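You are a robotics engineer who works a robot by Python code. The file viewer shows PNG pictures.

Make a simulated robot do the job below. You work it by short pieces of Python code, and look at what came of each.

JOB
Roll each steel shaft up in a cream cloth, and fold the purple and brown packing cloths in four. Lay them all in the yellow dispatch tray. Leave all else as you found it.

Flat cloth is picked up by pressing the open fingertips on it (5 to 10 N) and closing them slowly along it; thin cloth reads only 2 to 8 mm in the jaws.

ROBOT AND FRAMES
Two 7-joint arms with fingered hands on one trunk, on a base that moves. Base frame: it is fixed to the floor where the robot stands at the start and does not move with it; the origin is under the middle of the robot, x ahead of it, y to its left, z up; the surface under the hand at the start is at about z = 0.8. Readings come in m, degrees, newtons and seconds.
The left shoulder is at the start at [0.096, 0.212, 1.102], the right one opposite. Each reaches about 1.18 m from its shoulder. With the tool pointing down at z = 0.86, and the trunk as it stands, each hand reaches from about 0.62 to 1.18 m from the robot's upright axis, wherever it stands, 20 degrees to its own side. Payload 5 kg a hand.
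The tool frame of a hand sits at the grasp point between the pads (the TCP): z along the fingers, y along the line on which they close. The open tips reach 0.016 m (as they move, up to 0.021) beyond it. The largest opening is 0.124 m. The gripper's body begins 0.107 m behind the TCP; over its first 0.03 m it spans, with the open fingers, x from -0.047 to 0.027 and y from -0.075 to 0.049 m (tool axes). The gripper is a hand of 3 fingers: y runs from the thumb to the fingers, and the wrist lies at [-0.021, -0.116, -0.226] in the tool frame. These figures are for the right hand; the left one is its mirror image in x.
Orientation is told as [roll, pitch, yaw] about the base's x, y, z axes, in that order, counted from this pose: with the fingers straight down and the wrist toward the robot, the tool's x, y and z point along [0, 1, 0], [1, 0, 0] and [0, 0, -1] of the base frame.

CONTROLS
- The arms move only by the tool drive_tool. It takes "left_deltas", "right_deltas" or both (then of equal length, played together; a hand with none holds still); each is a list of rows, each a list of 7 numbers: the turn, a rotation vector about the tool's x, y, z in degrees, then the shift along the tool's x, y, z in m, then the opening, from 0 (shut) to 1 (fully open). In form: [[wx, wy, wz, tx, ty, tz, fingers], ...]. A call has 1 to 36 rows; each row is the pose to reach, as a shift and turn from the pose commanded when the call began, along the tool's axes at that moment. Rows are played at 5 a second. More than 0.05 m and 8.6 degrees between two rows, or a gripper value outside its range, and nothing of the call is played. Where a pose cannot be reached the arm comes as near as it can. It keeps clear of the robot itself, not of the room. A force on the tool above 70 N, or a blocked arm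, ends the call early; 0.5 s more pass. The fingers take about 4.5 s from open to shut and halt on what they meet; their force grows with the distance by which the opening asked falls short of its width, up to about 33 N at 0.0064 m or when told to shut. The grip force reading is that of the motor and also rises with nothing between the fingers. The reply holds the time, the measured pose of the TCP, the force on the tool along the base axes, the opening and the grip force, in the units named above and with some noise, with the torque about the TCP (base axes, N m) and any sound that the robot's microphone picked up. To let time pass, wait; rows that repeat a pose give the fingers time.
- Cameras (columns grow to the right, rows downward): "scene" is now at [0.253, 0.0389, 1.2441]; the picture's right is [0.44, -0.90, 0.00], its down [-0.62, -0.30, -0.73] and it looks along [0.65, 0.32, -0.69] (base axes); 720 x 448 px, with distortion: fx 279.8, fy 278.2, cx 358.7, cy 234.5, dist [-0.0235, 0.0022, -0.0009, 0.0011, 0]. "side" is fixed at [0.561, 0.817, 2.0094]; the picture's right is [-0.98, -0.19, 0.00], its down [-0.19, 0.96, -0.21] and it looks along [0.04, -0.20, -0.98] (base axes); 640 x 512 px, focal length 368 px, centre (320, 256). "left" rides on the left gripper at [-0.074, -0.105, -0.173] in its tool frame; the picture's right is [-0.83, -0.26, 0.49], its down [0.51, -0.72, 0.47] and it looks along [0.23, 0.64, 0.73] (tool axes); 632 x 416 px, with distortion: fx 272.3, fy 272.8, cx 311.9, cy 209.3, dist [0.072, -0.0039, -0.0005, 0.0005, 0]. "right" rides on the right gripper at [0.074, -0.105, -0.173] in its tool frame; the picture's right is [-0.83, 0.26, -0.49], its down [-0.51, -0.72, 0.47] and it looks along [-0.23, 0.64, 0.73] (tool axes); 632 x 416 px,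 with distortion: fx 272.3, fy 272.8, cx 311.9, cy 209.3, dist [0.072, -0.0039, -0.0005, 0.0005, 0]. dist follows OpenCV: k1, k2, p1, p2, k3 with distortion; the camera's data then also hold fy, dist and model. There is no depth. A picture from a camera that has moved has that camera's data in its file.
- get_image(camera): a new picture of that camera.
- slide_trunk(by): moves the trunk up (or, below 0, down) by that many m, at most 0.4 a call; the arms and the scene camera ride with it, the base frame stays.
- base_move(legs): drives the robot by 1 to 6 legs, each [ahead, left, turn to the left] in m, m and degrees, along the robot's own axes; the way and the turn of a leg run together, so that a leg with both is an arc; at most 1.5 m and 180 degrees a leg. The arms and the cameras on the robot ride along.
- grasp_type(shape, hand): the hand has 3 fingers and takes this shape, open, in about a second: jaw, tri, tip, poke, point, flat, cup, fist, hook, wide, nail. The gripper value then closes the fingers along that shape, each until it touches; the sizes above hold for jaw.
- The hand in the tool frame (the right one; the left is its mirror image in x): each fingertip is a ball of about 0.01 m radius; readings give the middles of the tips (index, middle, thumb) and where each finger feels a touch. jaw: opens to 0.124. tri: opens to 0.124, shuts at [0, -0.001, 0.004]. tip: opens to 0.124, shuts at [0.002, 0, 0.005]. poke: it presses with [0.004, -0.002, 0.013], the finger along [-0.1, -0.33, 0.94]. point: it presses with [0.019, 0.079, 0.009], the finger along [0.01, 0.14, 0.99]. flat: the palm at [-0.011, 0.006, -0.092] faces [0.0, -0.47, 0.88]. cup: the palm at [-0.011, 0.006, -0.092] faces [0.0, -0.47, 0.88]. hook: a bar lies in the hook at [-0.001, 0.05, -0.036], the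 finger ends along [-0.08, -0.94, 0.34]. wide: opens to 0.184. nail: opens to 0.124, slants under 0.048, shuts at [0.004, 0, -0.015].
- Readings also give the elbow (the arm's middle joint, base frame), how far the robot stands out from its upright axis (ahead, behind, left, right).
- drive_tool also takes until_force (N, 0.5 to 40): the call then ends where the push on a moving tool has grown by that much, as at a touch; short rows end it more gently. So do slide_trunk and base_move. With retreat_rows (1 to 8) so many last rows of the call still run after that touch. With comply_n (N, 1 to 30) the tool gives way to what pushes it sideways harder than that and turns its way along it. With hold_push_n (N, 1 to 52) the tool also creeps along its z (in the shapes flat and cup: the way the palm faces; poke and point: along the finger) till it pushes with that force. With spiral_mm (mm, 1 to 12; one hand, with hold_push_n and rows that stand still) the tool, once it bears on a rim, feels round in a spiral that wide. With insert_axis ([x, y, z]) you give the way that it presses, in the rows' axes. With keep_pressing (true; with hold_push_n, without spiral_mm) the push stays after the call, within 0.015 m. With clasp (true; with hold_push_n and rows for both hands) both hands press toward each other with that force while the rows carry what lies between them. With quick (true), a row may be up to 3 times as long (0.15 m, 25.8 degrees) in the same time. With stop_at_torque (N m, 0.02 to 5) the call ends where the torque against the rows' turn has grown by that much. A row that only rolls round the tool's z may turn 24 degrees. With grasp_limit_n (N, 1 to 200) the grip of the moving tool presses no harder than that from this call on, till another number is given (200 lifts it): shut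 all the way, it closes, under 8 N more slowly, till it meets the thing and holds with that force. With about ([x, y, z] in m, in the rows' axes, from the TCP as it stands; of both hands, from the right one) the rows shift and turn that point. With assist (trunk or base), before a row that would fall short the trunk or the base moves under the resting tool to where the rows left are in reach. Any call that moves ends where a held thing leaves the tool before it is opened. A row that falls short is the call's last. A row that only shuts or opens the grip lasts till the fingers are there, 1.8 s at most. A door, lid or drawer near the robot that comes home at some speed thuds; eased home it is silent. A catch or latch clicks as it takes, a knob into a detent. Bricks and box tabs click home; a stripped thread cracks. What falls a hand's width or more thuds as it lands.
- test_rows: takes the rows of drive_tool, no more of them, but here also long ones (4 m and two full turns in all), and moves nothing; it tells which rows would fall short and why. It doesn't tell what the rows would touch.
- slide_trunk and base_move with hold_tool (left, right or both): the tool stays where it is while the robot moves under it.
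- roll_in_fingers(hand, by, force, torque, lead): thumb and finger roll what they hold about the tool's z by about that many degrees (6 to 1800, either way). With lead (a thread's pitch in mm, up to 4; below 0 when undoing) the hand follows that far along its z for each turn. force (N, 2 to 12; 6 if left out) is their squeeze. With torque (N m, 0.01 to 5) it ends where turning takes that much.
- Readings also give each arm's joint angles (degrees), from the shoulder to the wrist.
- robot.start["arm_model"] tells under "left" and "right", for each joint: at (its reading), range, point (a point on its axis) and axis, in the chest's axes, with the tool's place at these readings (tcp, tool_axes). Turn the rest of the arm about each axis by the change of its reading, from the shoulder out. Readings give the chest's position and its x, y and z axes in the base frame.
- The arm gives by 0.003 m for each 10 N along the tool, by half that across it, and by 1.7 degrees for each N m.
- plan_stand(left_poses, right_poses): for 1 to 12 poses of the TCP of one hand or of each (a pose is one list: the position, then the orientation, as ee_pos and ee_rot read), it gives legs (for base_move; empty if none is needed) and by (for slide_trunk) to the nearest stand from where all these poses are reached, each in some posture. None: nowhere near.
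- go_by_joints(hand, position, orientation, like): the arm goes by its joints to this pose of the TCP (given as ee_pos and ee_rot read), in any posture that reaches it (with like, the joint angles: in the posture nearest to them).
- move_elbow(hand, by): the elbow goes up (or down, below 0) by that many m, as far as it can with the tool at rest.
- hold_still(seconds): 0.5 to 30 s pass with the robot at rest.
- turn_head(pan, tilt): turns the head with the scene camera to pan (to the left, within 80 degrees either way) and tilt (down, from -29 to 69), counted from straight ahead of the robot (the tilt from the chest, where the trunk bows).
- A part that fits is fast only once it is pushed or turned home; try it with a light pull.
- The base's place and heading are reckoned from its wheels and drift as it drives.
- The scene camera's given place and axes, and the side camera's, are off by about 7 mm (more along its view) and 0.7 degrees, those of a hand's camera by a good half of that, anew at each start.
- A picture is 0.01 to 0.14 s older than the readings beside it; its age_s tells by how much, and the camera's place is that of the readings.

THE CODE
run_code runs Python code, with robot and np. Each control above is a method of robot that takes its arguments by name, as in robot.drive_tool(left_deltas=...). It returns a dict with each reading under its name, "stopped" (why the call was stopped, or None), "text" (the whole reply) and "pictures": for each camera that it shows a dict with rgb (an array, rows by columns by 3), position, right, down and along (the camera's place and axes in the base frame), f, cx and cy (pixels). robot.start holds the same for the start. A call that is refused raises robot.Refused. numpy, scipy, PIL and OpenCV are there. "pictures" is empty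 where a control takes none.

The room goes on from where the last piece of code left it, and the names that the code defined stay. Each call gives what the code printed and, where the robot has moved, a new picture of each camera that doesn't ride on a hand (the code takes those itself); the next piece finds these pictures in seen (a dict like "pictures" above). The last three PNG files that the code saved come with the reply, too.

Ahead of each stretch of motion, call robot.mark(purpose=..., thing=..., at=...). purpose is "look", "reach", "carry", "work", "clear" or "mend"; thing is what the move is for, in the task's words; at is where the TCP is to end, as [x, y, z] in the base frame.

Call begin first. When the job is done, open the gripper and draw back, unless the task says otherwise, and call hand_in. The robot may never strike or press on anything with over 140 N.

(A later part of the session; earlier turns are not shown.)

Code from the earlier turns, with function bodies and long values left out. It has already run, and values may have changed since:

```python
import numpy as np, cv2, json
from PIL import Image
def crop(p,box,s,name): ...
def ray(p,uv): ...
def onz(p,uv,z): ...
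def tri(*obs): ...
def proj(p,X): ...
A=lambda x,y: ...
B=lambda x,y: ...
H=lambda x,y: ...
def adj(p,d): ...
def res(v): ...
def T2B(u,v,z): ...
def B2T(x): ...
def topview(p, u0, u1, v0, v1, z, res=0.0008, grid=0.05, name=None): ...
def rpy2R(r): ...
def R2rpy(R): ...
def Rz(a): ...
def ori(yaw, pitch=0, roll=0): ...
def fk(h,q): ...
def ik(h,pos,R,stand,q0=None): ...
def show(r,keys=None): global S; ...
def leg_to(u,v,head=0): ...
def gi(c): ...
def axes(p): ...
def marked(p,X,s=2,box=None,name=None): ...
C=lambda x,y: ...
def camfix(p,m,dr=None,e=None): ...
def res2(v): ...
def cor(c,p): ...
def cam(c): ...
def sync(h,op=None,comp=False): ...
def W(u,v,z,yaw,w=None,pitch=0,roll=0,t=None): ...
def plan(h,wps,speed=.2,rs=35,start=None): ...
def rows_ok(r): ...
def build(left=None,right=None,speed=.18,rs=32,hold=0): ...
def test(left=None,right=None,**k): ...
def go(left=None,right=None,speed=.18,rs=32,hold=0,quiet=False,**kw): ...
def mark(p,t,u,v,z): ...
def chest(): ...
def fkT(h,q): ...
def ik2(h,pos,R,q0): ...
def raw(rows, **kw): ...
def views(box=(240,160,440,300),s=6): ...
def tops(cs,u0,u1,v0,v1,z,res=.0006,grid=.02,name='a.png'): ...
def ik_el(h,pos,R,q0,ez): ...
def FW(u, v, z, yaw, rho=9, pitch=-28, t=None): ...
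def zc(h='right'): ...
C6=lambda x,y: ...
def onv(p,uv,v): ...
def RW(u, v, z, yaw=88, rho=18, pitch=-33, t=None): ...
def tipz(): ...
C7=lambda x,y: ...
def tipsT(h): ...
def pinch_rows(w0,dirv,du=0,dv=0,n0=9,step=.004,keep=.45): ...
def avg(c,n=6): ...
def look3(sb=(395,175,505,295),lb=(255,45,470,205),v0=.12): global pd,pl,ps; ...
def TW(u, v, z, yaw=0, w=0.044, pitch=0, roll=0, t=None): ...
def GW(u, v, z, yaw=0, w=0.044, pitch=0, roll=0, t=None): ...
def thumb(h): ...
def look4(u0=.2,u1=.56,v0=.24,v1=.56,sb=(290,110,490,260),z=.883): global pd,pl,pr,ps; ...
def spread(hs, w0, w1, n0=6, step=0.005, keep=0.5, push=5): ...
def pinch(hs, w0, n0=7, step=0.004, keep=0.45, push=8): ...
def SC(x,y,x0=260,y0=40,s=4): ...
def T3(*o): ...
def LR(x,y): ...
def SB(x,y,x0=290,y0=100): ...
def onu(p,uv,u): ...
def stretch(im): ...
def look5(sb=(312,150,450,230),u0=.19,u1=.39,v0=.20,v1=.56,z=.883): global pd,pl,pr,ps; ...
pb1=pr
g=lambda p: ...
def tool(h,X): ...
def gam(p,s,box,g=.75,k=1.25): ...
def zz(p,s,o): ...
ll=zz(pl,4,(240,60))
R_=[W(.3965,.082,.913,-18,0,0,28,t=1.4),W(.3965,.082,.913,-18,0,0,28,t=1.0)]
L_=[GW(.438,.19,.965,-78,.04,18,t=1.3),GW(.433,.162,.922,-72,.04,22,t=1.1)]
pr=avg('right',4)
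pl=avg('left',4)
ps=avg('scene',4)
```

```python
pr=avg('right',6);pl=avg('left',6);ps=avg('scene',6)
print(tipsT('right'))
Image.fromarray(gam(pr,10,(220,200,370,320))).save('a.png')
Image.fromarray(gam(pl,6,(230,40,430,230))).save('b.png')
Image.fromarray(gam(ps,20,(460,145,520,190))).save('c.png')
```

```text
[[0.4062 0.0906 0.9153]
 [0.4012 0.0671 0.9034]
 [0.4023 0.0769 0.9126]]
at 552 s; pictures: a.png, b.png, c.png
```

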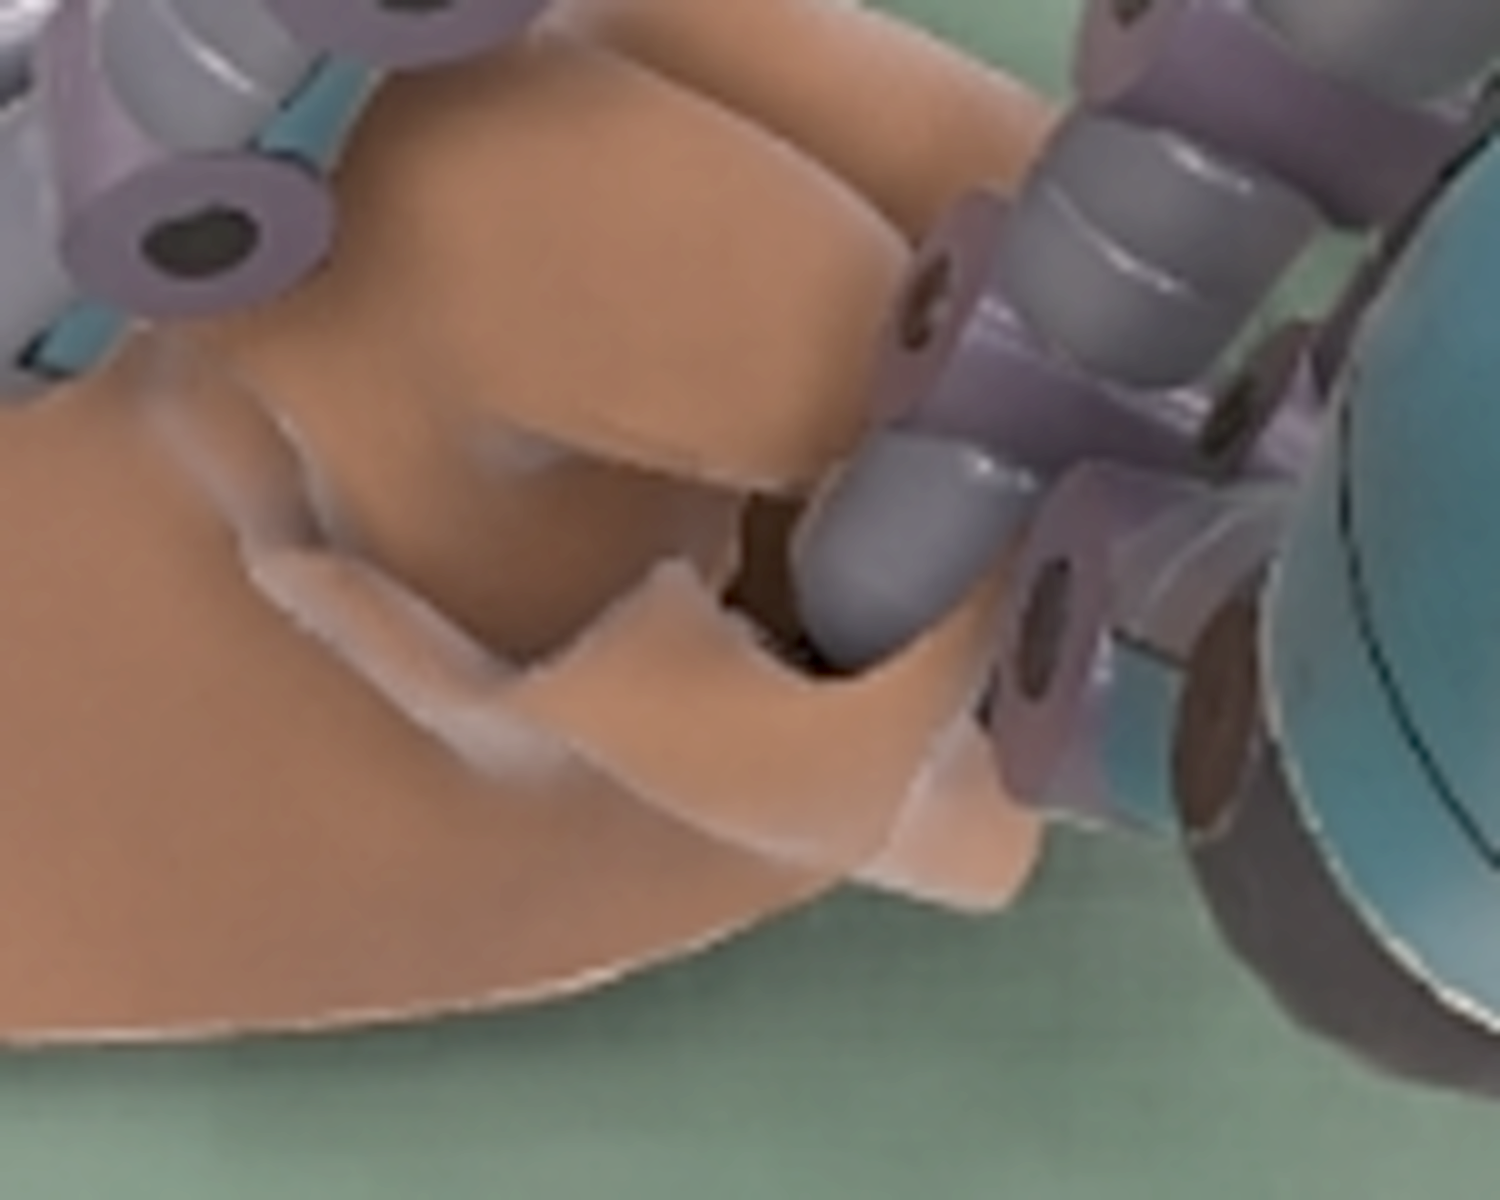

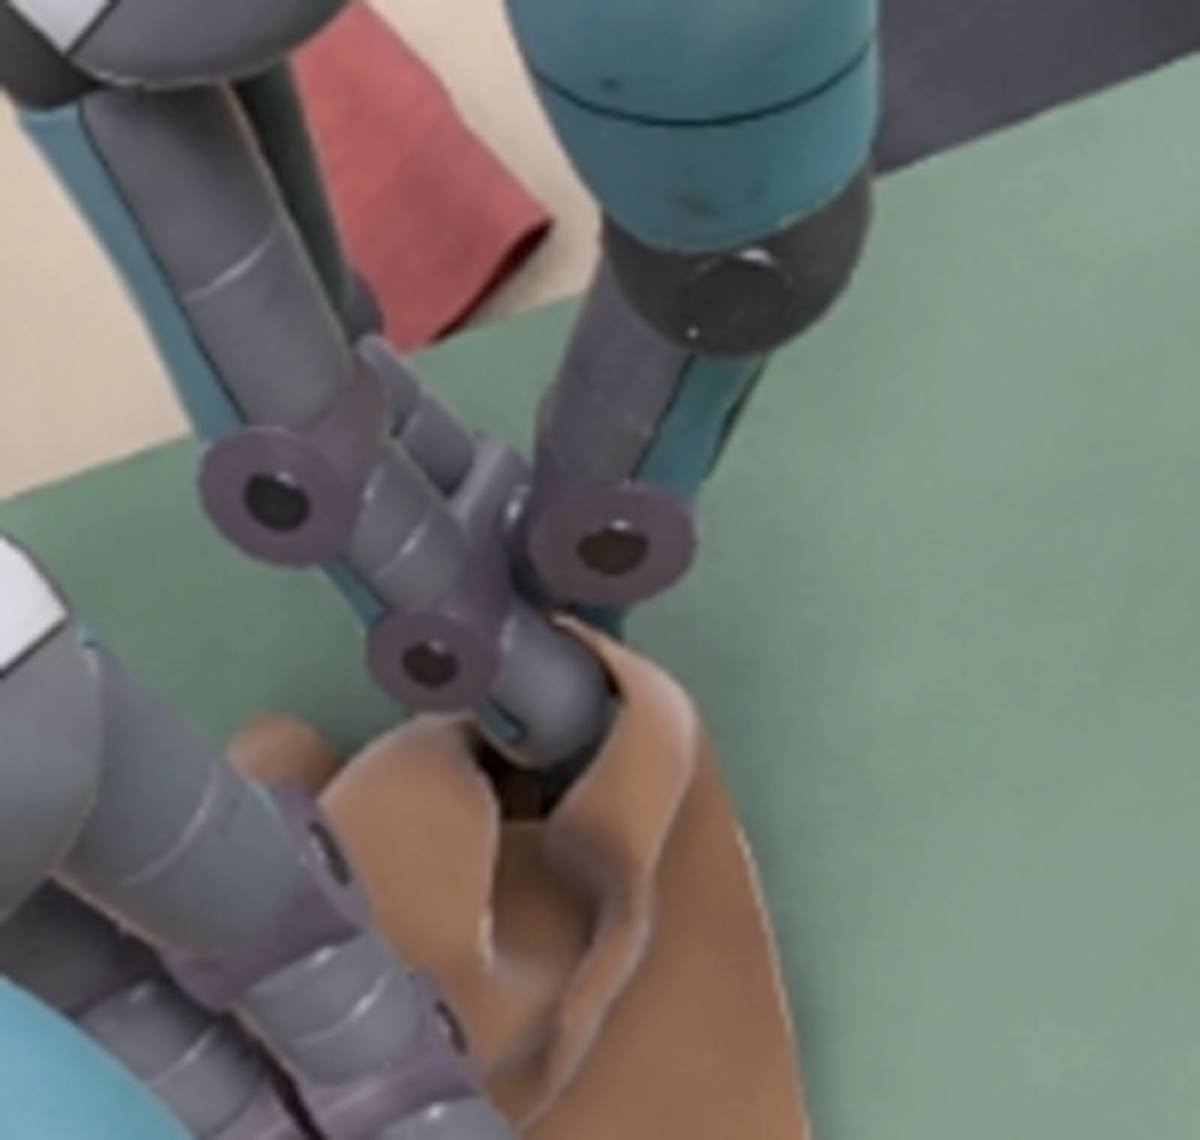

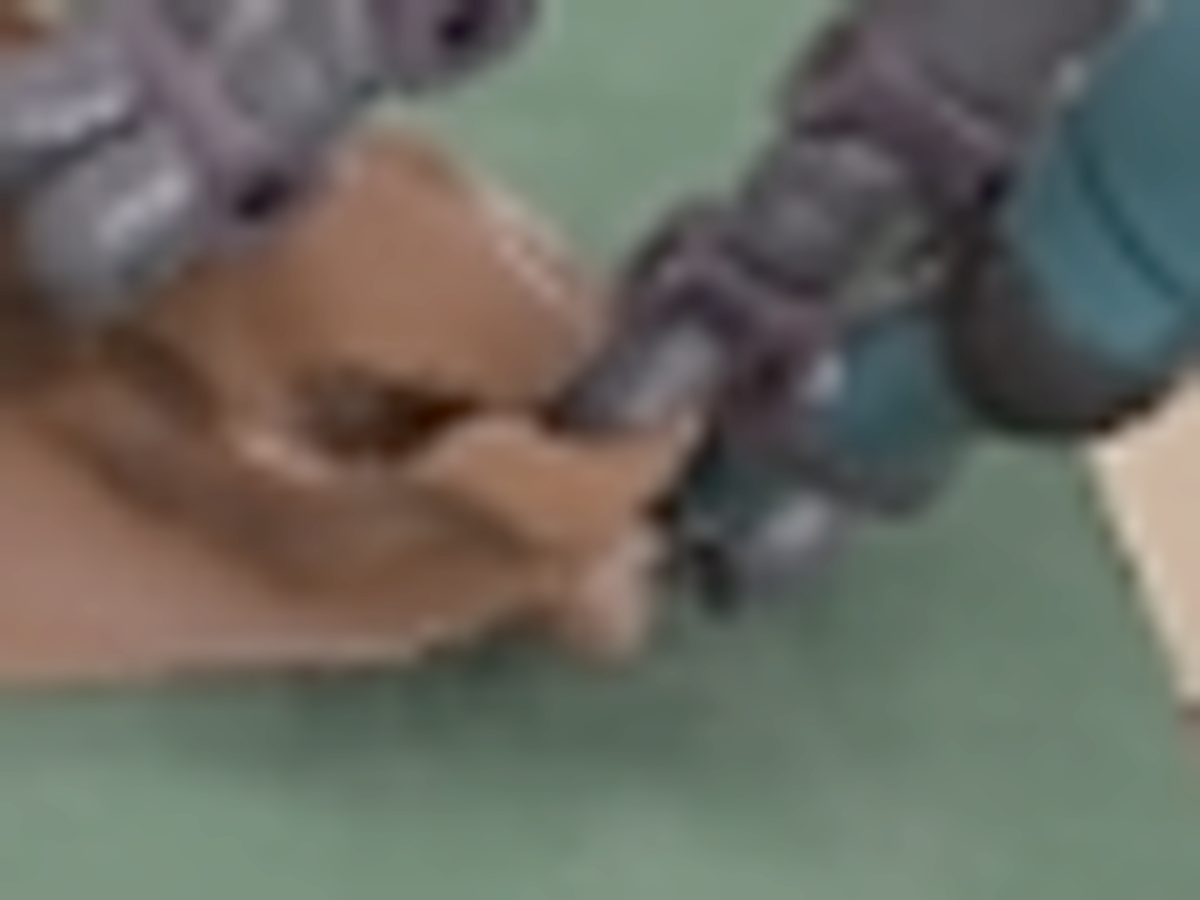

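```python
mark('work','brown packing cloth',.26,.22,1.30)
L_=[W(.415,.23,1.0,-68,.04,16,-3,t=1.0),W(.35,.38,1.06,-45,.046,5,-20,t=1.4)]
R_=[W(.3965,.082,.915,-18,0,0,28,t=.8),W(.385,.085,.975,-15,0,0,28,t=1.6)]
test(left=L_+[W(.25,.50,1.08,-10,.05,0,-55)],right=R_+[W(.33,.15,1.15,-5,0,-10,30),W(.26,.22,1.30,0,0,-20,35)])
go(left=L_,right=R_,hold=1)
print(tipsT('right'))
pr=avg('right',3);pl=avg('left',3);ps=avg('scene',4)
Image.fromarray(gam(pr,4.5,(120,140,400,400))).save('a.png')
Image.fromarray(gam(ps,10,(408,100,535,200))).save('c.png')
```

```text
23 rows: every row is in reach
left fingertips at the last pose, as now bent (base frame): [[0.76, 0.53, 1.087], [0.759, 0.544, 1.068], [0.7, 0.536, 1.081]]
right fingertips at the last pose, as now bent (base frame): [[0.791, 0.273, 1.305], [0.802, 0.254, 1.291], [0.796, 0.26, 1.302]]
t 554.8 stopped: None
left T [0.3488 0.3786 1.0625] rot [-20.7      5.2    -45.0202] F [1.1, -0.5, -0.2] w 0.0437 gf 0.1 q [107.9, 31.7, -72.9, 82.5, 96.6, -67.7, 9.6] el [0.0361 0.8194 1.1938]
right T [0.3867 0.0853 0.9755] rot [ 27.7      0.3    -13.2202] F [-0.1, 0.7, -0.5] w 0.0 gf 33.0 q [76.6, 55.7, -44.9, 98.0, 59.1, -59.1, 56.4] el [-0.1402 -0.2086  1.0809]
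   left joints allow a turn about the tool's z of [90.0, -160.0]
   right joints allow a turn about the tool's z of [140.0, -190.0]
[[0.3939 0.0935 0.9775]
 [0.39   0.0698 0.9657]
 [0.3907 0.0796 0.9749]]
at 555 s; pictures: scene, side, a.png, c.png
```

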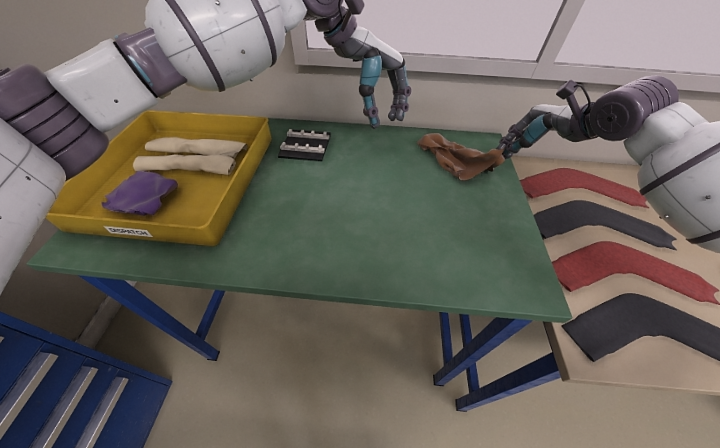

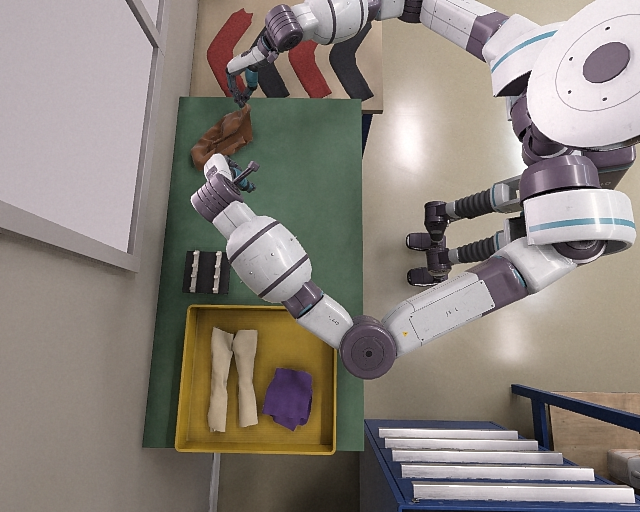

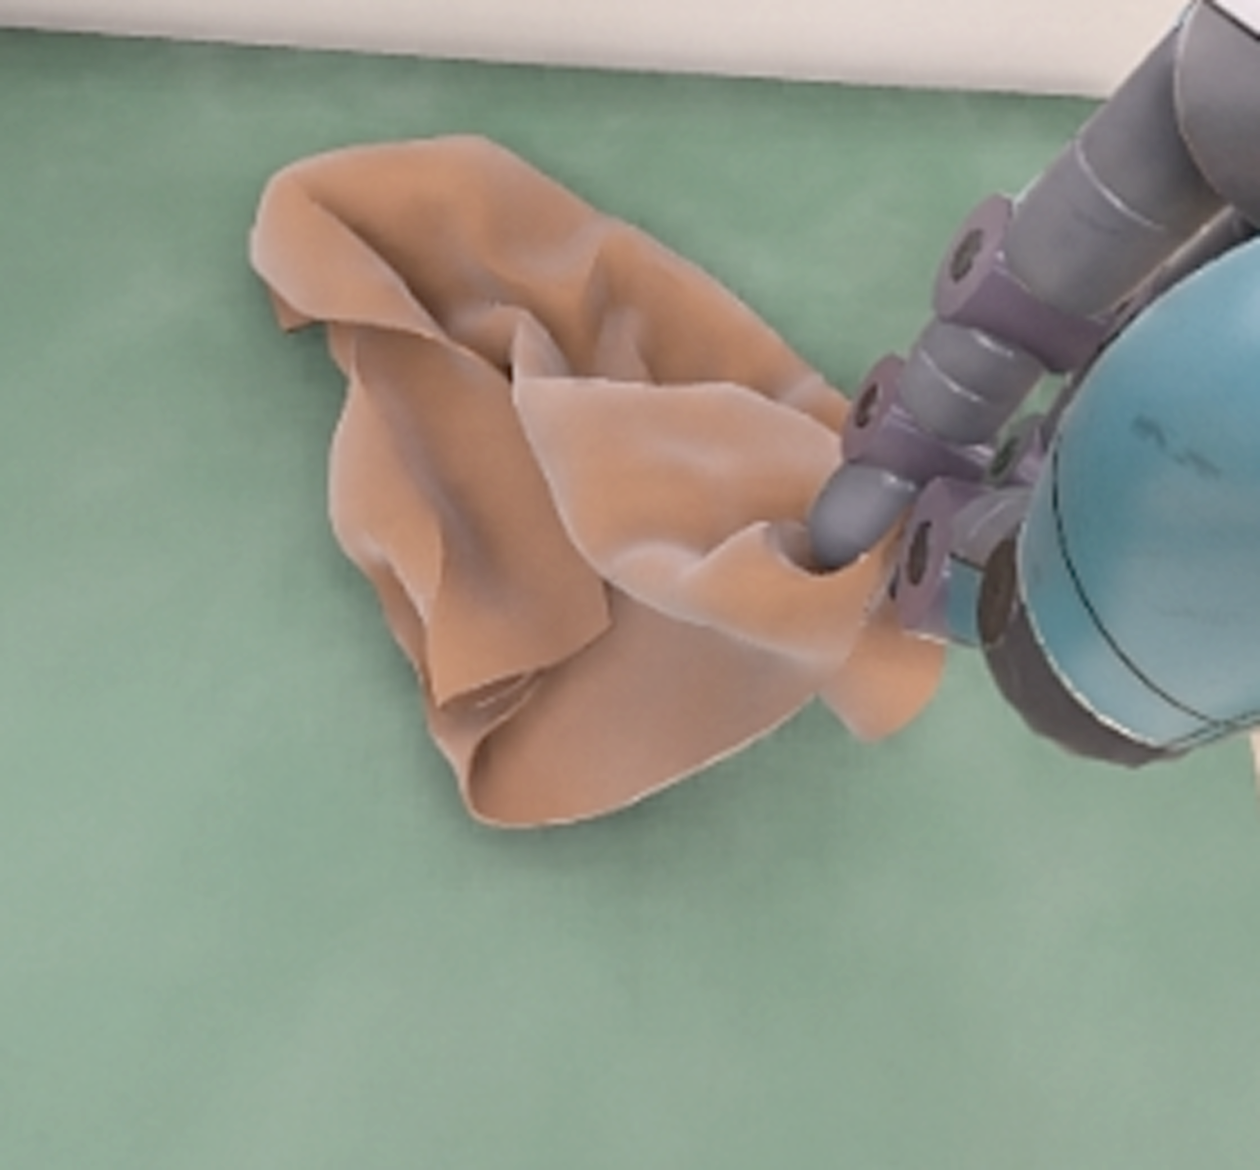

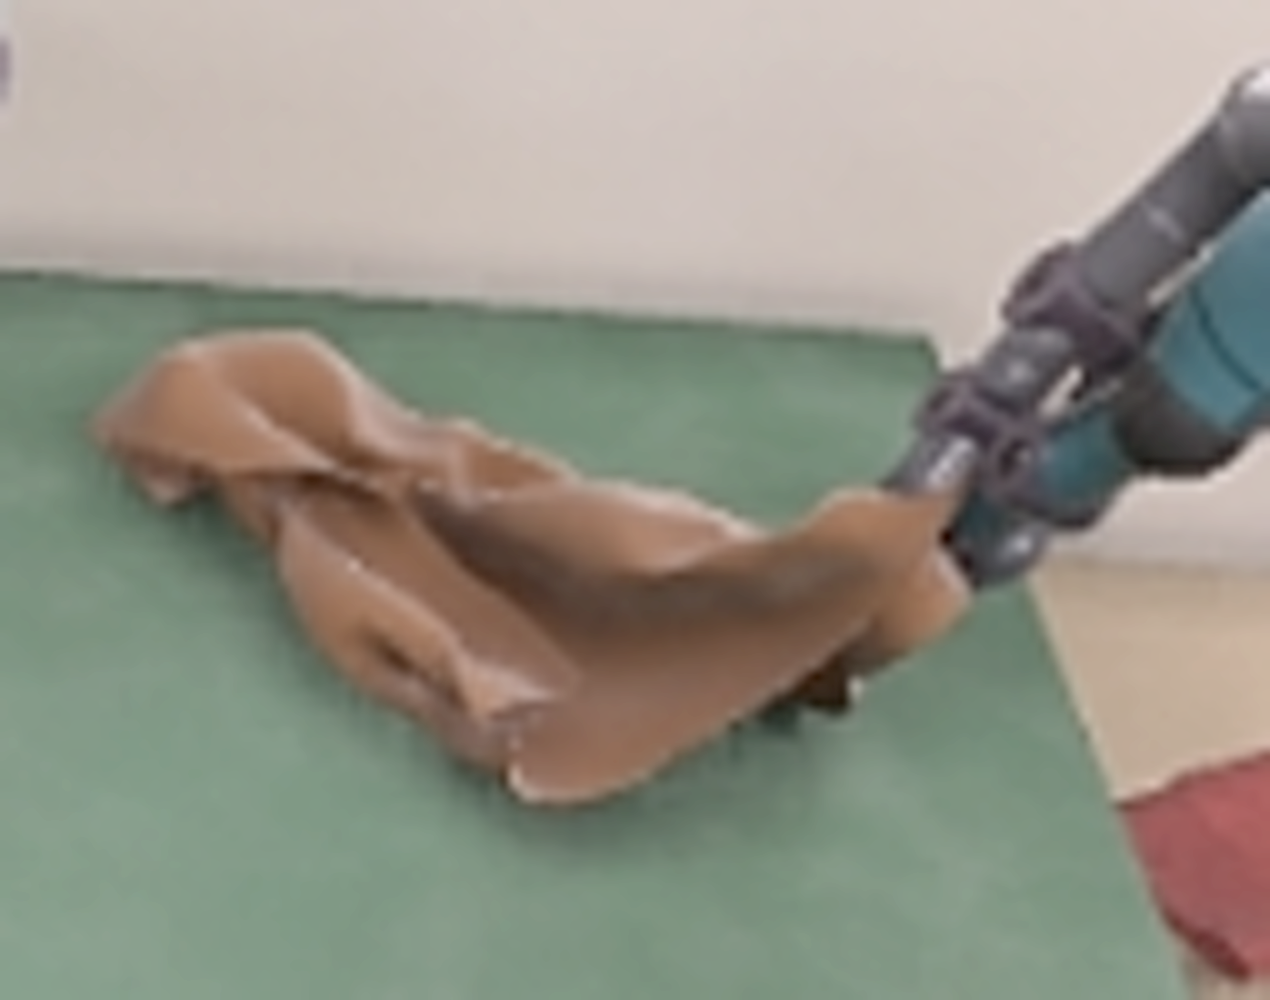

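```python
L_=[W(.29,.46,1.08,-25,.05,0,-38,t=1.8),W(.25,.50,1.08,-10,.05,0,-55,t=1.8),W(.25,.50,1.08,-10,.05,0,-55,t=.8)]
R_=[W(.38,.13,1.13,-10,0,-6,28,t=1.6),W(.33,.185,1.275,-3,0,-16,30,t=1.6),W(.27,.215,1.30,0,0,-20,32,t=1.2)]
go(left=L_,right=R_,hold=3)
pr=avg('right',2);pl=avg('left',3);ps=avg('scene',4);pd=avg('side',3)
Image.fromarray(gam(ps,5,(380,0,600,250))).save('a.png')
Image.fromarray(gam(pl,2.6,(0,0,632,416))).save('b.png')
Image.fromarray(gam(pr,2.6,(0,0,632,416))).save('c.png')
```

```text
t 559.9 stopped: None
left T [0.2499 0.4995 1.0826] rot [-55.3      0.4    -10.1202] F [0.2, 0.2, -0.3] w 0.0473 gf 0.0 q [90.0, 62.8, -64.0, 112.7, 97.7, -35.5, 47.7] el [-0.1587  1.0066  1.1519]
right T [0.2693 0.2131 1.2996] rot [ 31.9    -19.8      1.7798] F [0.4, 0.9, -0.3] w 0.0 gf 33.1 q [93.6, 56.5, -35.7, 119.3, 67.5, -68.0, 58.8] el [-0.1076 -0.2145  1.1649]
   left_mean force [0.36, 0.12, -0.07]
   right_mean force [0.09, 0.73, -0.41]
   left joints allow a turn about the tool's z of [200.0, -170.0]
   right joints allow a turn about the tool's z of [120.0, -210.0]
at 562 s; pictures: scene, side, a.png, b.png, c.png
```

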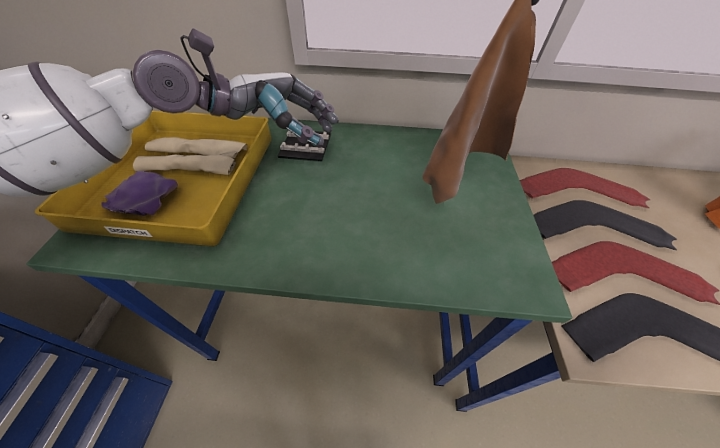

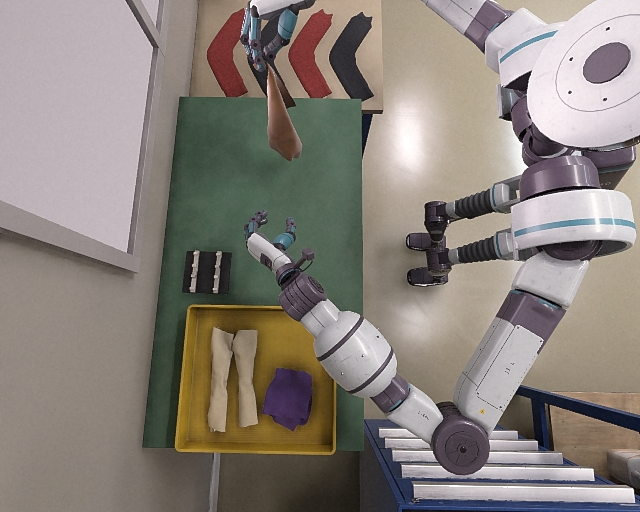

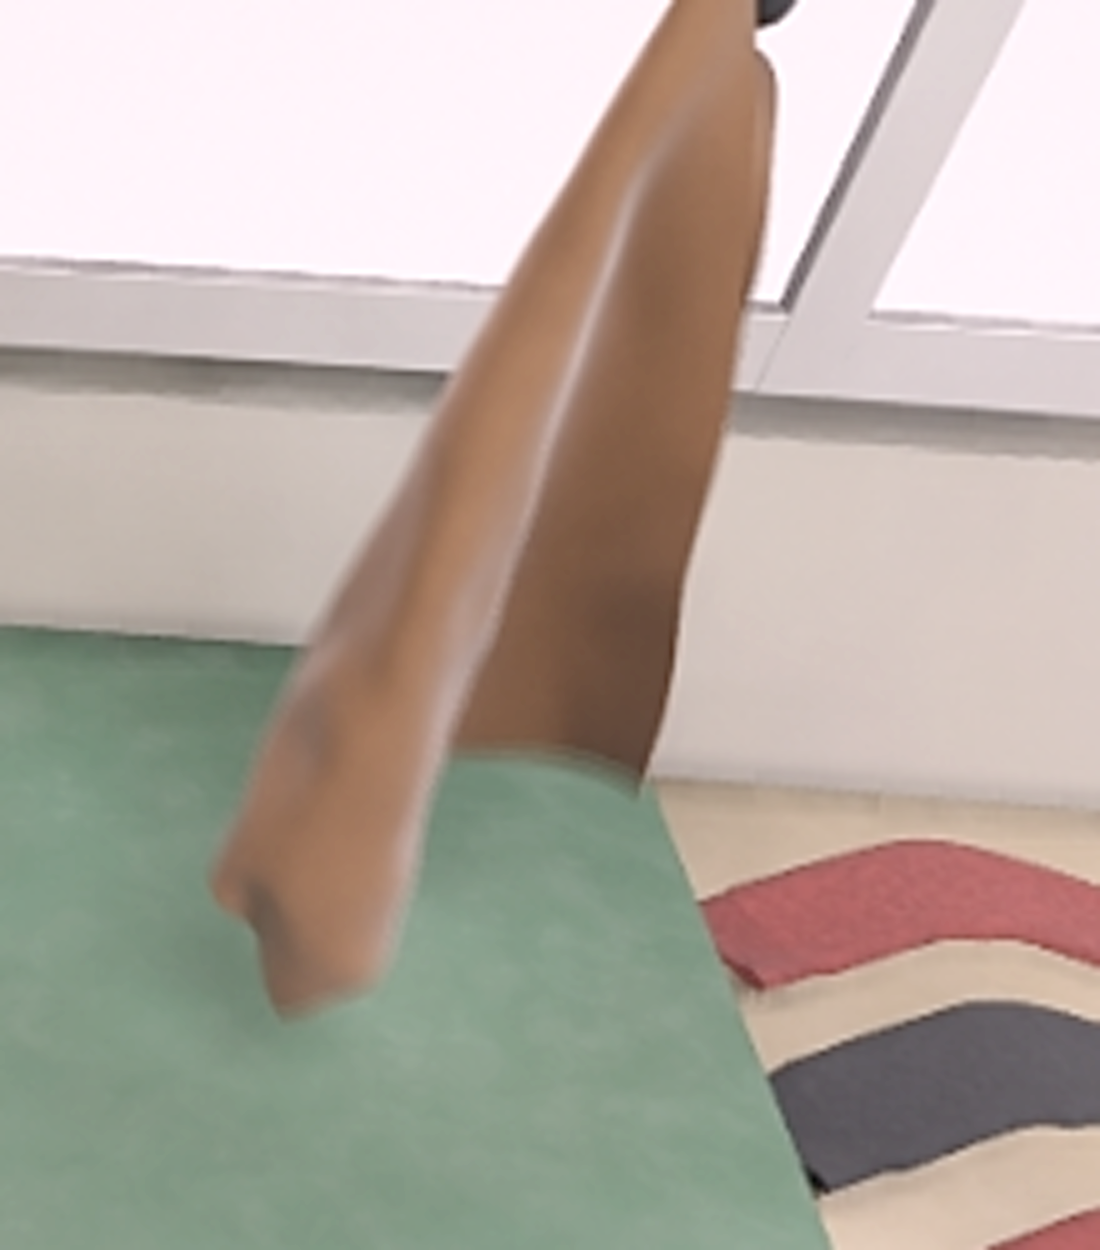

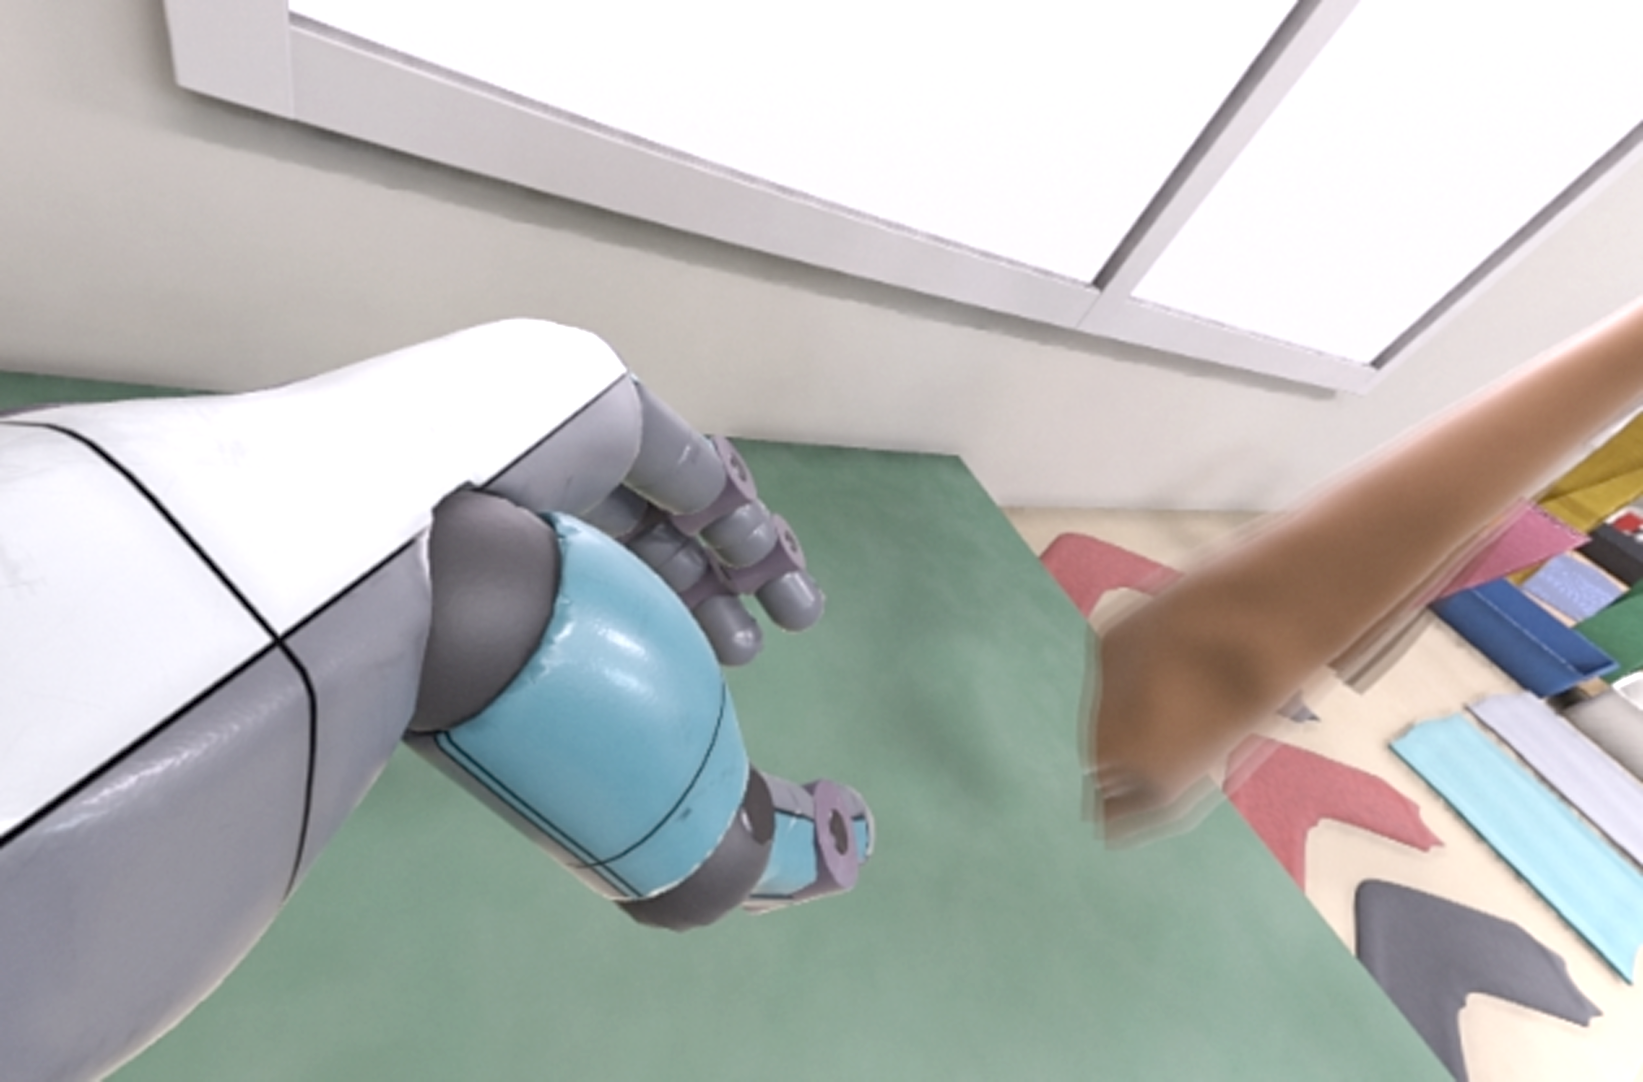

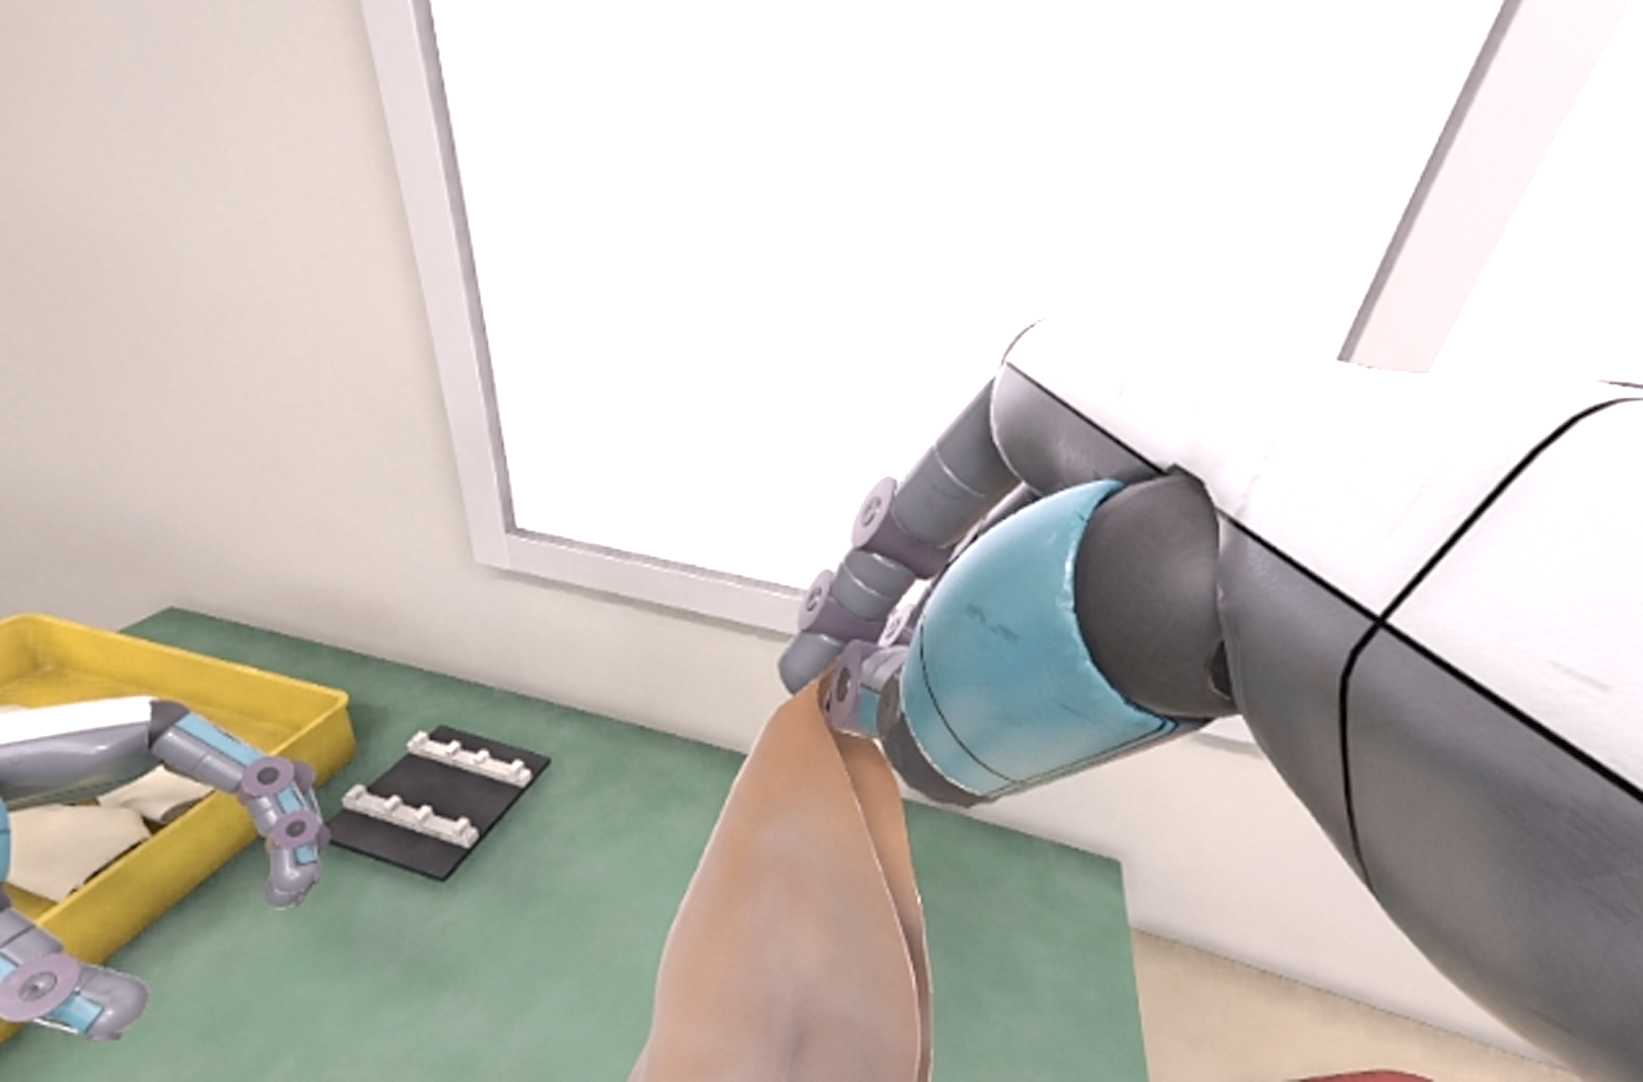

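```python
pr=avg('right',3);pl=avg('left',3);ps=avg('scene',4);pd=avg('side',4)
Image.fromarray(gam(ps,7,(400,0,560,220),.65,1.2)).save('a.png')
Image.fromarray(gam(pl,6,(400,120,632,340),.65,1.2)).save('b.png')
Image.fromarray(np.hstack([gam(pd,8,(235,45,320,175),.65,1.2),gam(pr,5,(230,208,390,416),.8,1.1)])).save('c.png')
```

```text
at 563 s; pictures: a.png, b.png, c.png
```

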